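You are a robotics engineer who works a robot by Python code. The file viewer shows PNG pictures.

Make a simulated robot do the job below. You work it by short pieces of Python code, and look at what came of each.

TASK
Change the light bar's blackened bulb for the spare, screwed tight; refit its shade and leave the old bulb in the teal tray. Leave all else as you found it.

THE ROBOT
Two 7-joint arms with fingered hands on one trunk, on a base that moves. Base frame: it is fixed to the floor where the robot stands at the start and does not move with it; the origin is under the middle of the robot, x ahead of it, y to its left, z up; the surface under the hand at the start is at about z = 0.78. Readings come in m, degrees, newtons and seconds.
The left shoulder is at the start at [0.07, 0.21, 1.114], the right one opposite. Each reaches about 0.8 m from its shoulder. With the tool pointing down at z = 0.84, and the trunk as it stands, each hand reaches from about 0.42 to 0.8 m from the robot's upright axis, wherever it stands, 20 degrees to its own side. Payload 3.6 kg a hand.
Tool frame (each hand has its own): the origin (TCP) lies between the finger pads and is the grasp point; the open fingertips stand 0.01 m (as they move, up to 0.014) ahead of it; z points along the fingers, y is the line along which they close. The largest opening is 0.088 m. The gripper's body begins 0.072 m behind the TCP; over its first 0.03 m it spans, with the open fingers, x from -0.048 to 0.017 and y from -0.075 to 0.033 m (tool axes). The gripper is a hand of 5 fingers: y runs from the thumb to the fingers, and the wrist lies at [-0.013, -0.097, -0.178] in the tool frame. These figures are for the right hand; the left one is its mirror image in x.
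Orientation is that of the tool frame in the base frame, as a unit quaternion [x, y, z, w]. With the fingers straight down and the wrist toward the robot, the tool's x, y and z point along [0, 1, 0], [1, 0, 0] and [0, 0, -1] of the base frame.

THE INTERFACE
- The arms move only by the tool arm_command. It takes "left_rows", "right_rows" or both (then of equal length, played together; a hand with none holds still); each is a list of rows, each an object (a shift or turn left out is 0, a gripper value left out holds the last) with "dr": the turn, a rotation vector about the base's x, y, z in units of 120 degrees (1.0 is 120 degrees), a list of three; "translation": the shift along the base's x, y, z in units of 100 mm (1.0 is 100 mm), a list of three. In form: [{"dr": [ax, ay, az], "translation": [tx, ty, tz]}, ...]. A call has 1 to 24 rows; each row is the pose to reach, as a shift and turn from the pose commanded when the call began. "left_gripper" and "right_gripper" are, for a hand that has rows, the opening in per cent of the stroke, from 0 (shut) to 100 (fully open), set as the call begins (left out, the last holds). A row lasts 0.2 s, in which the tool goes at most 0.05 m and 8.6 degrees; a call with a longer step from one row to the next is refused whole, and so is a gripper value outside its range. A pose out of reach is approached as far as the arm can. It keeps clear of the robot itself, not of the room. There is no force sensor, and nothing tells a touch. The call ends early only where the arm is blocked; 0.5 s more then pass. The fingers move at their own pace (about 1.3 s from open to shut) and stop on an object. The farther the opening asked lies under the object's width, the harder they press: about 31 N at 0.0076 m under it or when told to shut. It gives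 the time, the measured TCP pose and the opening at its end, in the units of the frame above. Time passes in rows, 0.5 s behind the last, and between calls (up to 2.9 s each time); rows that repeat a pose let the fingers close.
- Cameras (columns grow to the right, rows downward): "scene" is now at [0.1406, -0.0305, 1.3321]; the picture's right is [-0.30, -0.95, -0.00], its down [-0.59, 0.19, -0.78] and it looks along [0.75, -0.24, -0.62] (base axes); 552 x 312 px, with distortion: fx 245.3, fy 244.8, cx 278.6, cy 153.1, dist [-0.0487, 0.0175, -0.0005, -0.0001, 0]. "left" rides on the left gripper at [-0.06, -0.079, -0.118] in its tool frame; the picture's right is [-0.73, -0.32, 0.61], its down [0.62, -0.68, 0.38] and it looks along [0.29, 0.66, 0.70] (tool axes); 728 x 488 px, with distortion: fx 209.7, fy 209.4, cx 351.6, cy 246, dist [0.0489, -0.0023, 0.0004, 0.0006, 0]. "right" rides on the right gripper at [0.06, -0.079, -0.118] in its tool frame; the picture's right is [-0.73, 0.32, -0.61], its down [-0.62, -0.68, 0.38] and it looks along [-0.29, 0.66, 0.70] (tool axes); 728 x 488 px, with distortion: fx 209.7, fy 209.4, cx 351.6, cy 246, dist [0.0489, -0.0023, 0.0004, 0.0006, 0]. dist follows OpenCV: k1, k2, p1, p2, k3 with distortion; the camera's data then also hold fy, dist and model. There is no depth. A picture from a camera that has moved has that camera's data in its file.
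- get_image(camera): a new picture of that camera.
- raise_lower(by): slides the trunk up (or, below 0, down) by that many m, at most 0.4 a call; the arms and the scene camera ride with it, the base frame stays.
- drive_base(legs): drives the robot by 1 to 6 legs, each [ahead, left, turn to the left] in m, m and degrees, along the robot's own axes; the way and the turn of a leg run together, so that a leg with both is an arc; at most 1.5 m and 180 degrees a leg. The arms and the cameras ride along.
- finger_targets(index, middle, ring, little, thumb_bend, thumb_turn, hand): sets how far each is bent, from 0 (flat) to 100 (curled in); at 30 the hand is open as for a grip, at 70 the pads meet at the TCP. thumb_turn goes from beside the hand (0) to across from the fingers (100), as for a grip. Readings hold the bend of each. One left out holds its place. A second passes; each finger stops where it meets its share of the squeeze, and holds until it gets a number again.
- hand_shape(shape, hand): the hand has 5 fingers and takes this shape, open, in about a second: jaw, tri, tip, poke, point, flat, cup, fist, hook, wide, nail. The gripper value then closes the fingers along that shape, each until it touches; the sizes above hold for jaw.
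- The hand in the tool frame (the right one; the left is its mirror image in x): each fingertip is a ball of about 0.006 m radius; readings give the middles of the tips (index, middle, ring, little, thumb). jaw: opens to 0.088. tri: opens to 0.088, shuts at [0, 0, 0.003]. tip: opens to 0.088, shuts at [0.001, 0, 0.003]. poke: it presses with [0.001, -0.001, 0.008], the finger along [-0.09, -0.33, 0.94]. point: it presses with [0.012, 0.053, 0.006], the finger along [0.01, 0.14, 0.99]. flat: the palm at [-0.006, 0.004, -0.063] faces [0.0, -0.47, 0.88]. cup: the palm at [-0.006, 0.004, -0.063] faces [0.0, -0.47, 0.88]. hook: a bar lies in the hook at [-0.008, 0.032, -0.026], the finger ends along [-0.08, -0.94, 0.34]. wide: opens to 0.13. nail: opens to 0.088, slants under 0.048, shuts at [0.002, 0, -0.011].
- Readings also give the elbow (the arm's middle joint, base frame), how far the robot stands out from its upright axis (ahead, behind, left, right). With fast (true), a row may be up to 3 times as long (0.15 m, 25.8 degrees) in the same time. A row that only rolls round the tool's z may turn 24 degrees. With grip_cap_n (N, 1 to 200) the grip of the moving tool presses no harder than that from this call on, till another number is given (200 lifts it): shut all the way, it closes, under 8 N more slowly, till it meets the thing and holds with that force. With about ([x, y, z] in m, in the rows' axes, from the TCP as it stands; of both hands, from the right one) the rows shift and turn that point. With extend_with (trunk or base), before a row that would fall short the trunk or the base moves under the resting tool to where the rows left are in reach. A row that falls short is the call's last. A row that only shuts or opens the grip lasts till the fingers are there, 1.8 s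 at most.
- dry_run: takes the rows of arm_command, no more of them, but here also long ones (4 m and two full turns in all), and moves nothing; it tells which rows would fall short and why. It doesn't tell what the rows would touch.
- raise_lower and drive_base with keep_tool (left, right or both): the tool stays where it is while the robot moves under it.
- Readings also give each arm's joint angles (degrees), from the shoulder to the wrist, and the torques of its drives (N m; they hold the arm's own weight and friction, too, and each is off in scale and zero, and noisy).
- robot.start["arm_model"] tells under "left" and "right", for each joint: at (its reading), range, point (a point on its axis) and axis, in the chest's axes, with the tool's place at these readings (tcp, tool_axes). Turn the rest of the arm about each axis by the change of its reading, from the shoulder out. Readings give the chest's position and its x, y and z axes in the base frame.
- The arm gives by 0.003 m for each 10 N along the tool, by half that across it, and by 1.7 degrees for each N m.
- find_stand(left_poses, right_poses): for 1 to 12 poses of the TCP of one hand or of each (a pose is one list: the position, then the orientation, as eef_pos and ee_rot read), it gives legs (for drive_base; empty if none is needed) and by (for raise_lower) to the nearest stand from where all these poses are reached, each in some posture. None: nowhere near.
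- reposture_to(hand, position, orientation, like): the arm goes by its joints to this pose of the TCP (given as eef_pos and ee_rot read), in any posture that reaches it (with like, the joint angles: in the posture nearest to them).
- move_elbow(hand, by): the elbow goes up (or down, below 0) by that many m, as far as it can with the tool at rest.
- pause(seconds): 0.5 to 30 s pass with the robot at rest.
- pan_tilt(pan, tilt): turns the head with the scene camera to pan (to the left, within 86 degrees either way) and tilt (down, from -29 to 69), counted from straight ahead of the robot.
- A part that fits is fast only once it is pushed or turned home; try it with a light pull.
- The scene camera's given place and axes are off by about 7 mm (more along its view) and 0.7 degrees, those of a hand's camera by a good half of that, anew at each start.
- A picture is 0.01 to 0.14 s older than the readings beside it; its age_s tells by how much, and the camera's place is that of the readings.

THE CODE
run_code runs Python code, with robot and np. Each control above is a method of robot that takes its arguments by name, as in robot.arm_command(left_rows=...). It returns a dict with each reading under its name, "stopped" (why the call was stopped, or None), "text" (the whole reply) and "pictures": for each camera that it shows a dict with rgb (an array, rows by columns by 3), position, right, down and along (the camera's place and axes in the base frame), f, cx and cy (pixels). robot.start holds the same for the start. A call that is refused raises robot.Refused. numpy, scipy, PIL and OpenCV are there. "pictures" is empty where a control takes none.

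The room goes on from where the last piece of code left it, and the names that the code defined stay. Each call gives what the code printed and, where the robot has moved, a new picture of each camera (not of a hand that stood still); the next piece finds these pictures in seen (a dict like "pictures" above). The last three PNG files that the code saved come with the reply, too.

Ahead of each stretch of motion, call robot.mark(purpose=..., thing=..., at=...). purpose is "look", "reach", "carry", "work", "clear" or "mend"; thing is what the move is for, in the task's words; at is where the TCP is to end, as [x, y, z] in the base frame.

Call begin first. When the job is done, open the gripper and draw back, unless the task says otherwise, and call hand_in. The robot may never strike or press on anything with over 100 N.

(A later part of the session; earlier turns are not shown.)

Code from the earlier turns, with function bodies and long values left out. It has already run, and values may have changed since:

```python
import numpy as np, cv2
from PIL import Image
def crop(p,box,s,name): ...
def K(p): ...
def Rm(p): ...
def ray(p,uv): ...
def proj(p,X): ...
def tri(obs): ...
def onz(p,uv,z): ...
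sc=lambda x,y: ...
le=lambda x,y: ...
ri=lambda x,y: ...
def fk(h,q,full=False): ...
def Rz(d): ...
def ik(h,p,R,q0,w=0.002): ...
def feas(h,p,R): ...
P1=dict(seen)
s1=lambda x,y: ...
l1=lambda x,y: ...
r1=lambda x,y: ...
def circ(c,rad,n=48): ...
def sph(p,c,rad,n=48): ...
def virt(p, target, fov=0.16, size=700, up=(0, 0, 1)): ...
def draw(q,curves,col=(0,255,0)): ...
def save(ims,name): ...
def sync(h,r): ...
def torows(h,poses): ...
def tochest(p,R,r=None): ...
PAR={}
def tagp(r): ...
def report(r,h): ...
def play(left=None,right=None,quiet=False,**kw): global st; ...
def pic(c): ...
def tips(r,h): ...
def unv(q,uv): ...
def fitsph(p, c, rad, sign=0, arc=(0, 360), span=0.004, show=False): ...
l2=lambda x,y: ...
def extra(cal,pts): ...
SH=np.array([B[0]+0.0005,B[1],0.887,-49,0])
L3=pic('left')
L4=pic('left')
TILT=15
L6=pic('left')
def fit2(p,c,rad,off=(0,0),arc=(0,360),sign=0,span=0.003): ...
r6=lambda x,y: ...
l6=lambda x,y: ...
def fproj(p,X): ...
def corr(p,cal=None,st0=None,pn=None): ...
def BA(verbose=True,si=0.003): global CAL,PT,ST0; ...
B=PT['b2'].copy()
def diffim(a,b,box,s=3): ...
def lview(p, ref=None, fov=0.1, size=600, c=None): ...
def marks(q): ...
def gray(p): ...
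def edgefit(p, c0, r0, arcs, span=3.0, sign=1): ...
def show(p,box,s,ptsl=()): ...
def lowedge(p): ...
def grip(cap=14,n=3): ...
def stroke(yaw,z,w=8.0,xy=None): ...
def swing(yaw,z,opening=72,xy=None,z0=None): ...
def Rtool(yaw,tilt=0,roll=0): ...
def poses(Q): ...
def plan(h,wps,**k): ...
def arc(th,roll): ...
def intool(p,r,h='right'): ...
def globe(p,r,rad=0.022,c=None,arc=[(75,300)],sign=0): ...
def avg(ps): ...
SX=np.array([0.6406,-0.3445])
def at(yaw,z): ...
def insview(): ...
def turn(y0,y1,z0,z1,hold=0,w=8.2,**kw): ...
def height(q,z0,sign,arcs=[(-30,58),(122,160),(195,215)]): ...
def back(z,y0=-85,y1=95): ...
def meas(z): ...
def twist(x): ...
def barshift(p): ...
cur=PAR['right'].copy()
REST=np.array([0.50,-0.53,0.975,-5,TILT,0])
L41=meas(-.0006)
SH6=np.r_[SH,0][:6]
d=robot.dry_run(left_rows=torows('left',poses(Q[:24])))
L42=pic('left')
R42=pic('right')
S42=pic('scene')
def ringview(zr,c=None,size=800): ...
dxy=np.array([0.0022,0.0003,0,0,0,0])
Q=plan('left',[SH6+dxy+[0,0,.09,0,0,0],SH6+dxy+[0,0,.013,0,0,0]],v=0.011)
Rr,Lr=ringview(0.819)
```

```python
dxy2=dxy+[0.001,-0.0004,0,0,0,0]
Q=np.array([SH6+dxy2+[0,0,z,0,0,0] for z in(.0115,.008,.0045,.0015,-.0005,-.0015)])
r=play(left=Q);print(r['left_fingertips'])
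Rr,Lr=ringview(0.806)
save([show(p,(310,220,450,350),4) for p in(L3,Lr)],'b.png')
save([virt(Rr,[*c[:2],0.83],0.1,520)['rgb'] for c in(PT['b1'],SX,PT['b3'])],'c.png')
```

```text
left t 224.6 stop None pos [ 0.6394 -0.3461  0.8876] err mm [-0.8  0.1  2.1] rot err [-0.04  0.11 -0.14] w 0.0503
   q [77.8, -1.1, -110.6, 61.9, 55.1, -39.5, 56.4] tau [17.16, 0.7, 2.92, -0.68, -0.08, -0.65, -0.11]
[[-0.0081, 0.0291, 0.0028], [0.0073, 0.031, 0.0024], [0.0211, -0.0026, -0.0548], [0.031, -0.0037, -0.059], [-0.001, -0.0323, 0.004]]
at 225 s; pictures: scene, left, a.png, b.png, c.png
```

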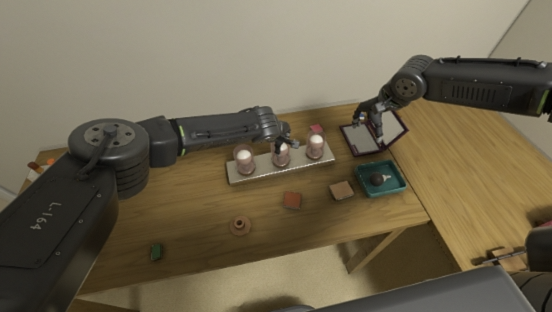

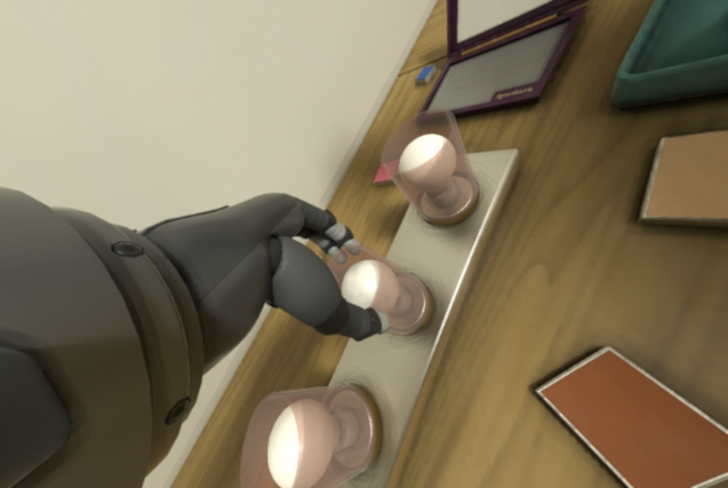

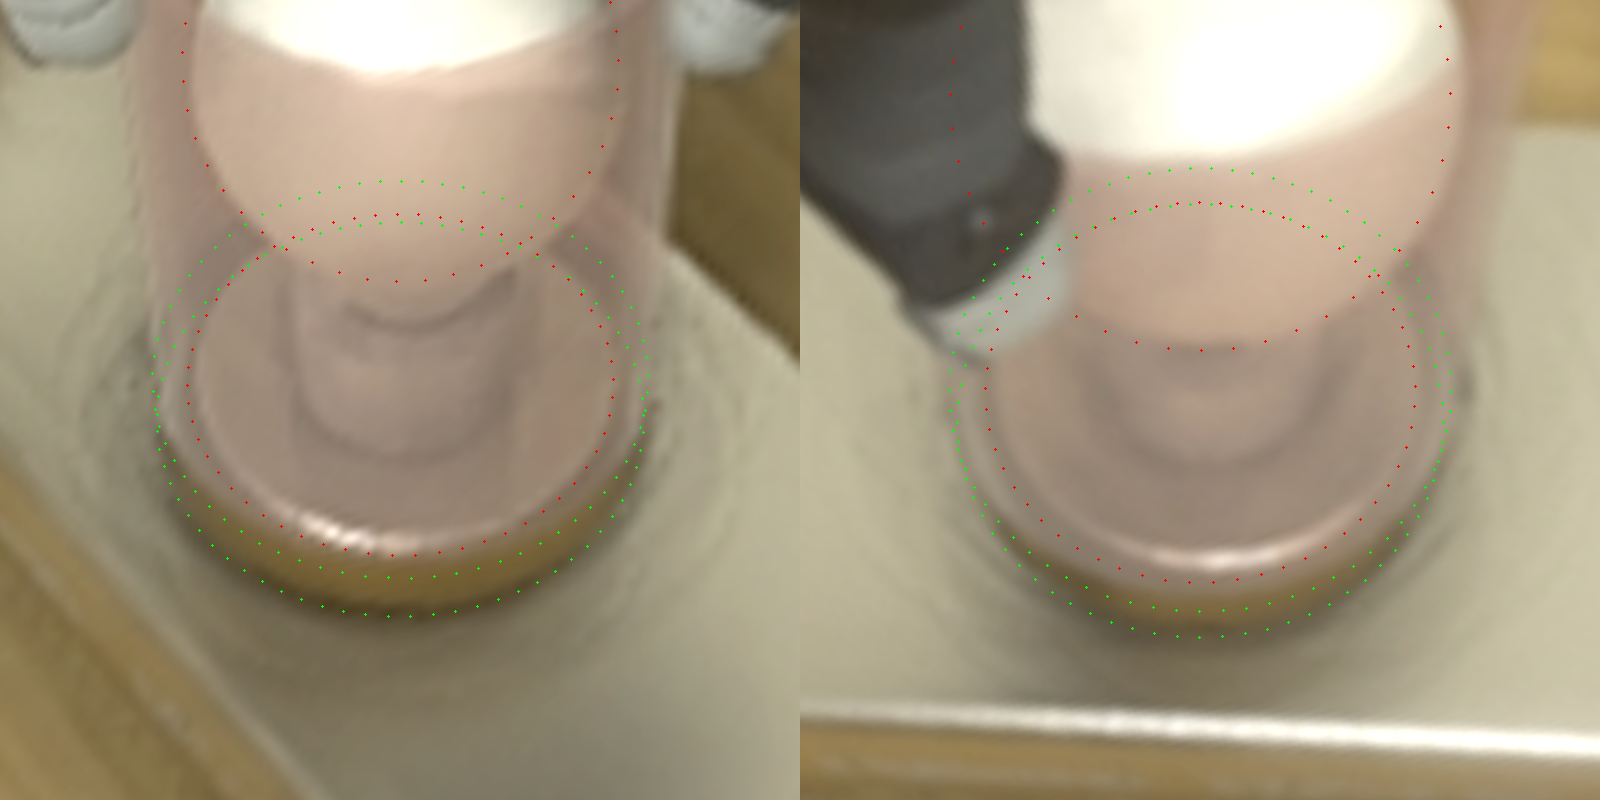

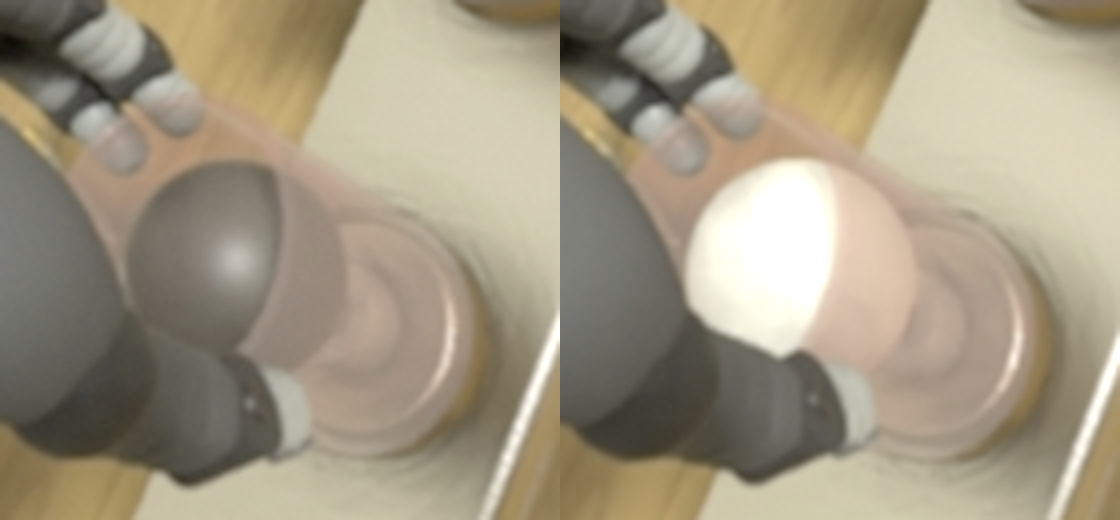

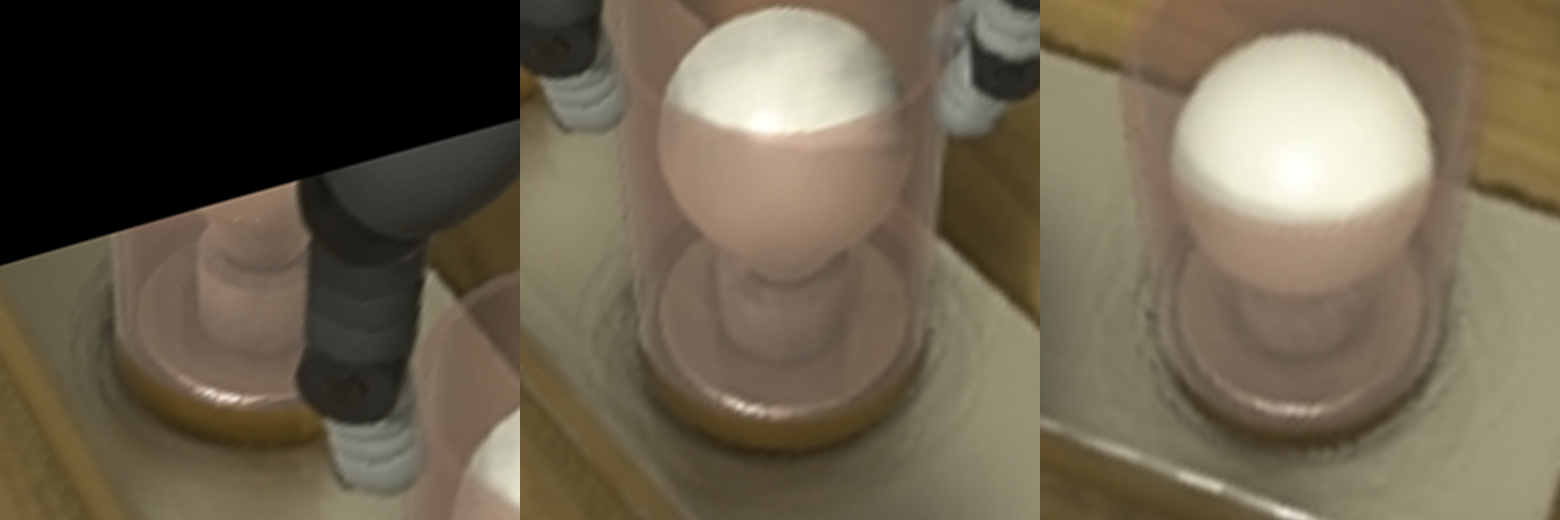

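```python
cur=PAR['left'].copy();END=np.array([0.58,-0.14,1.02,-40,0,0])
robot.mark(purpose="clear",thing="shade",at=END[:3].tolist())
Q=np.vstack([[cur+[0,0,.001,0,0,0]]*3,plan('left',[cur+[0,0,.04,0,0,0],cur+[-0.004,0.012,.085,1,0,0],END],v=0.03)])
d=robot.dry_run(left_rows=torows('left',poses(Q[:24])));print(len(Q),d['text'][:200])
assert 'every row' in d['text']
r=play(left=Q,left_gripper=100)
Rf=pic('right');Lf=pic('left');Sf=pic('scene')
ims=[]
for p in(Rf,Lf):
    v=virt(p,B-[0,0,.015],0.33,800)
    ims.append(draw(v,[circ([*c[:2],0.8965],.0285,30) for c in(PT['b1'],SX,PT['b3'])]))
save(ims,'a.png')
a=np.array(Image.fromarray(P1['scene']['rgb']).crop((0,100,450,290)).resize((1350,570),Image.LANCZOS));b=np.array(Image.fromarray(Sf['rgb']).crop((0,100,450,290)).resize((1350,570),Image.LANCZOS))
Image.fromarray(np.vstack([a,b])).save('b.png')
print(r['left_width'],r['right_width'])
```

```text
17 every row is in reach
left fingertips at the last pose, as now bent (base frame): [[0.596, -0.164, 1.017], [0.607, -0.154, 1.017], [0.59, -0.121, 1.075], [0.596, -0.113, 1.079], [0.553, -0.119, 1.017]
left t 228.5 stop None pos [ 0.5782 -0.1399  1.0203] err mm [-1.8  0.1  0.3] rot err [-0.26  0.01  0.05] w 0.0859
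   q [97.2, 39.4, -110.4, 126.2, 46.7, -62.6, 80.4] tau [16.3, 0.77, 4.95, 0.3, -0.26, 0.04, -0.01]
0.0859 0.0729
at 228 s; pictures: scene, left, a.png, b.png
```

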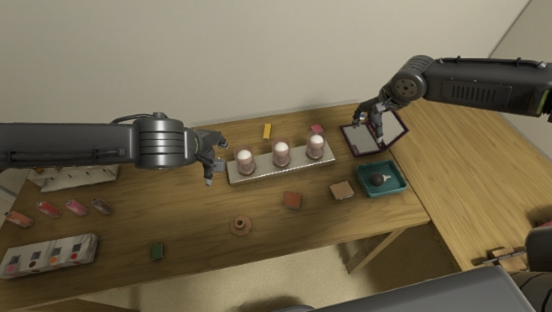

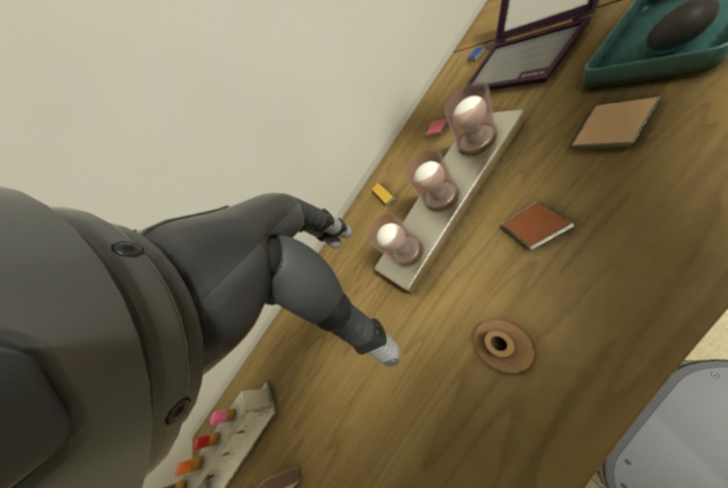

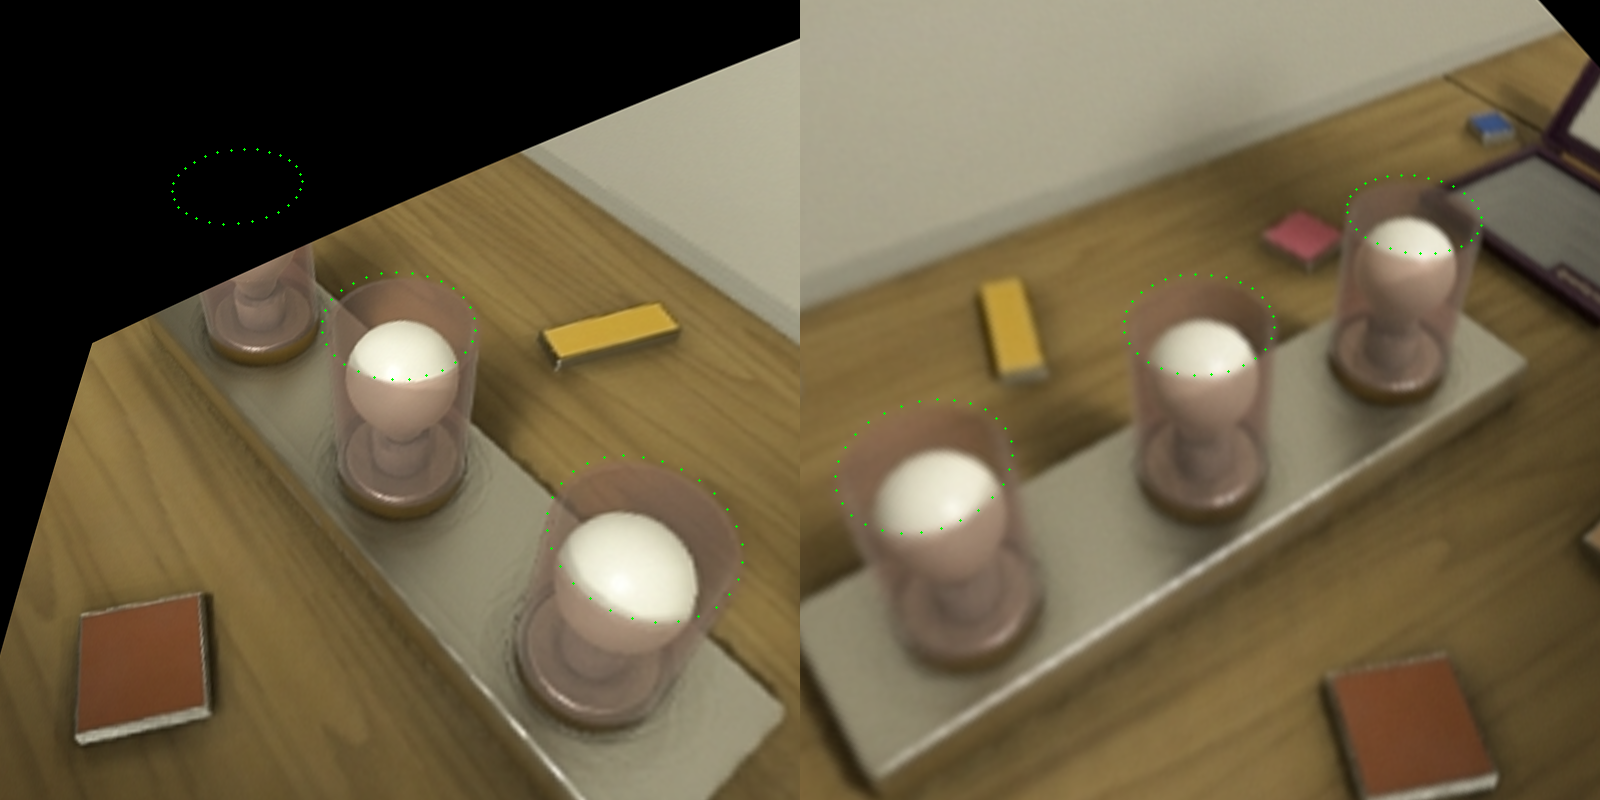

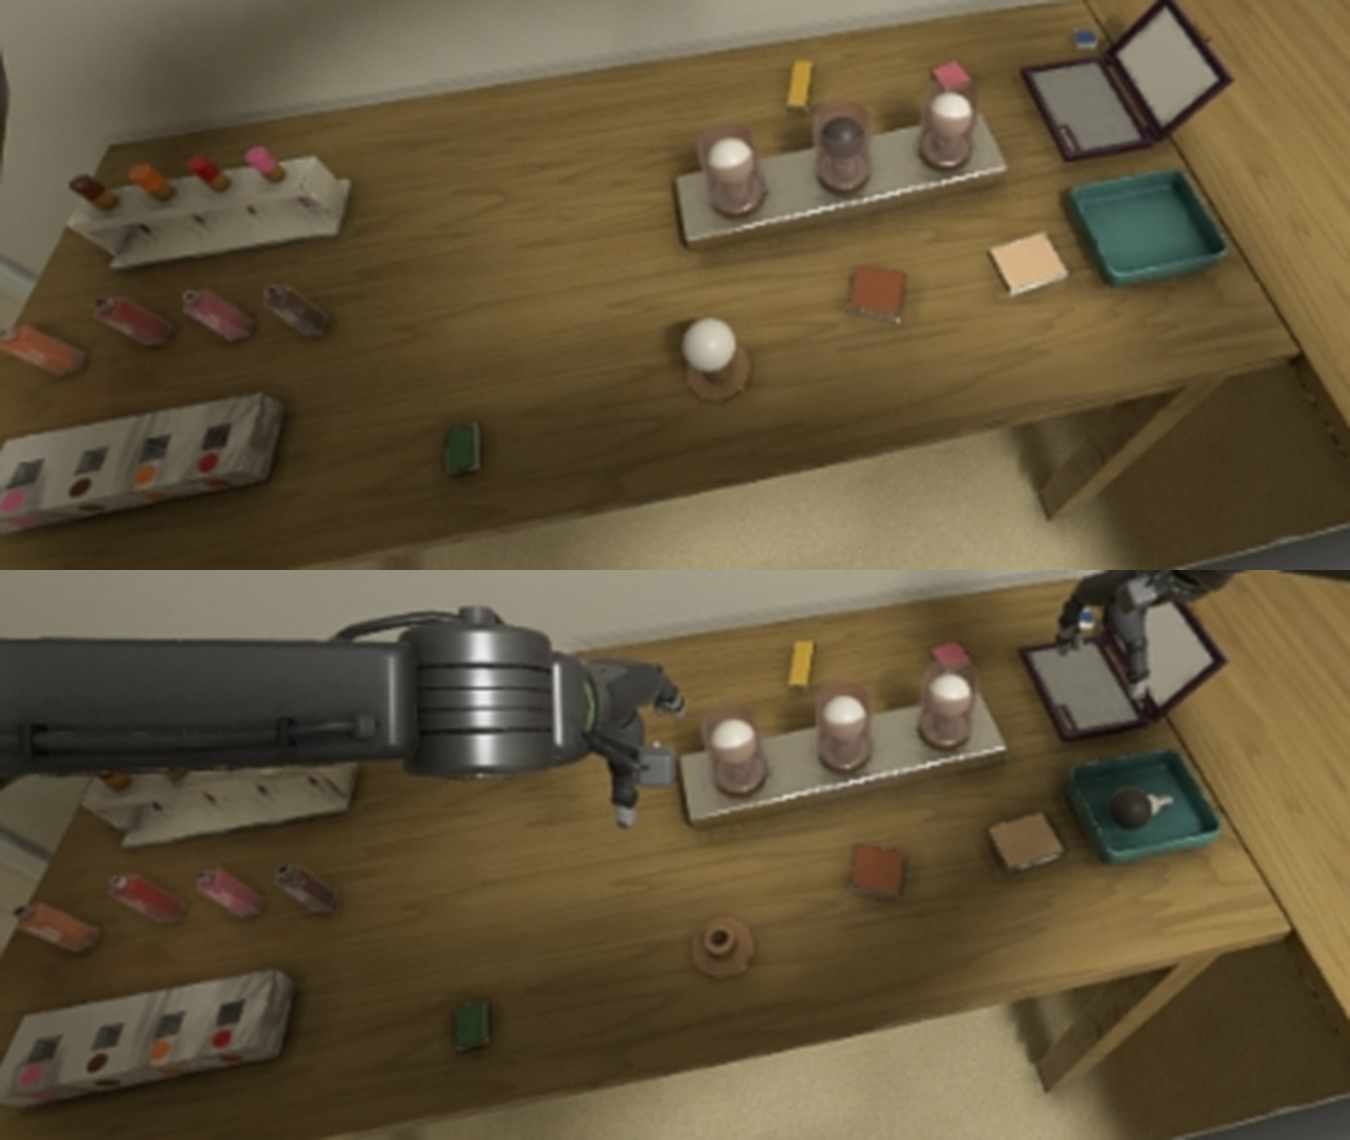

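Request:
hand_in()

```text
Handed in.
```

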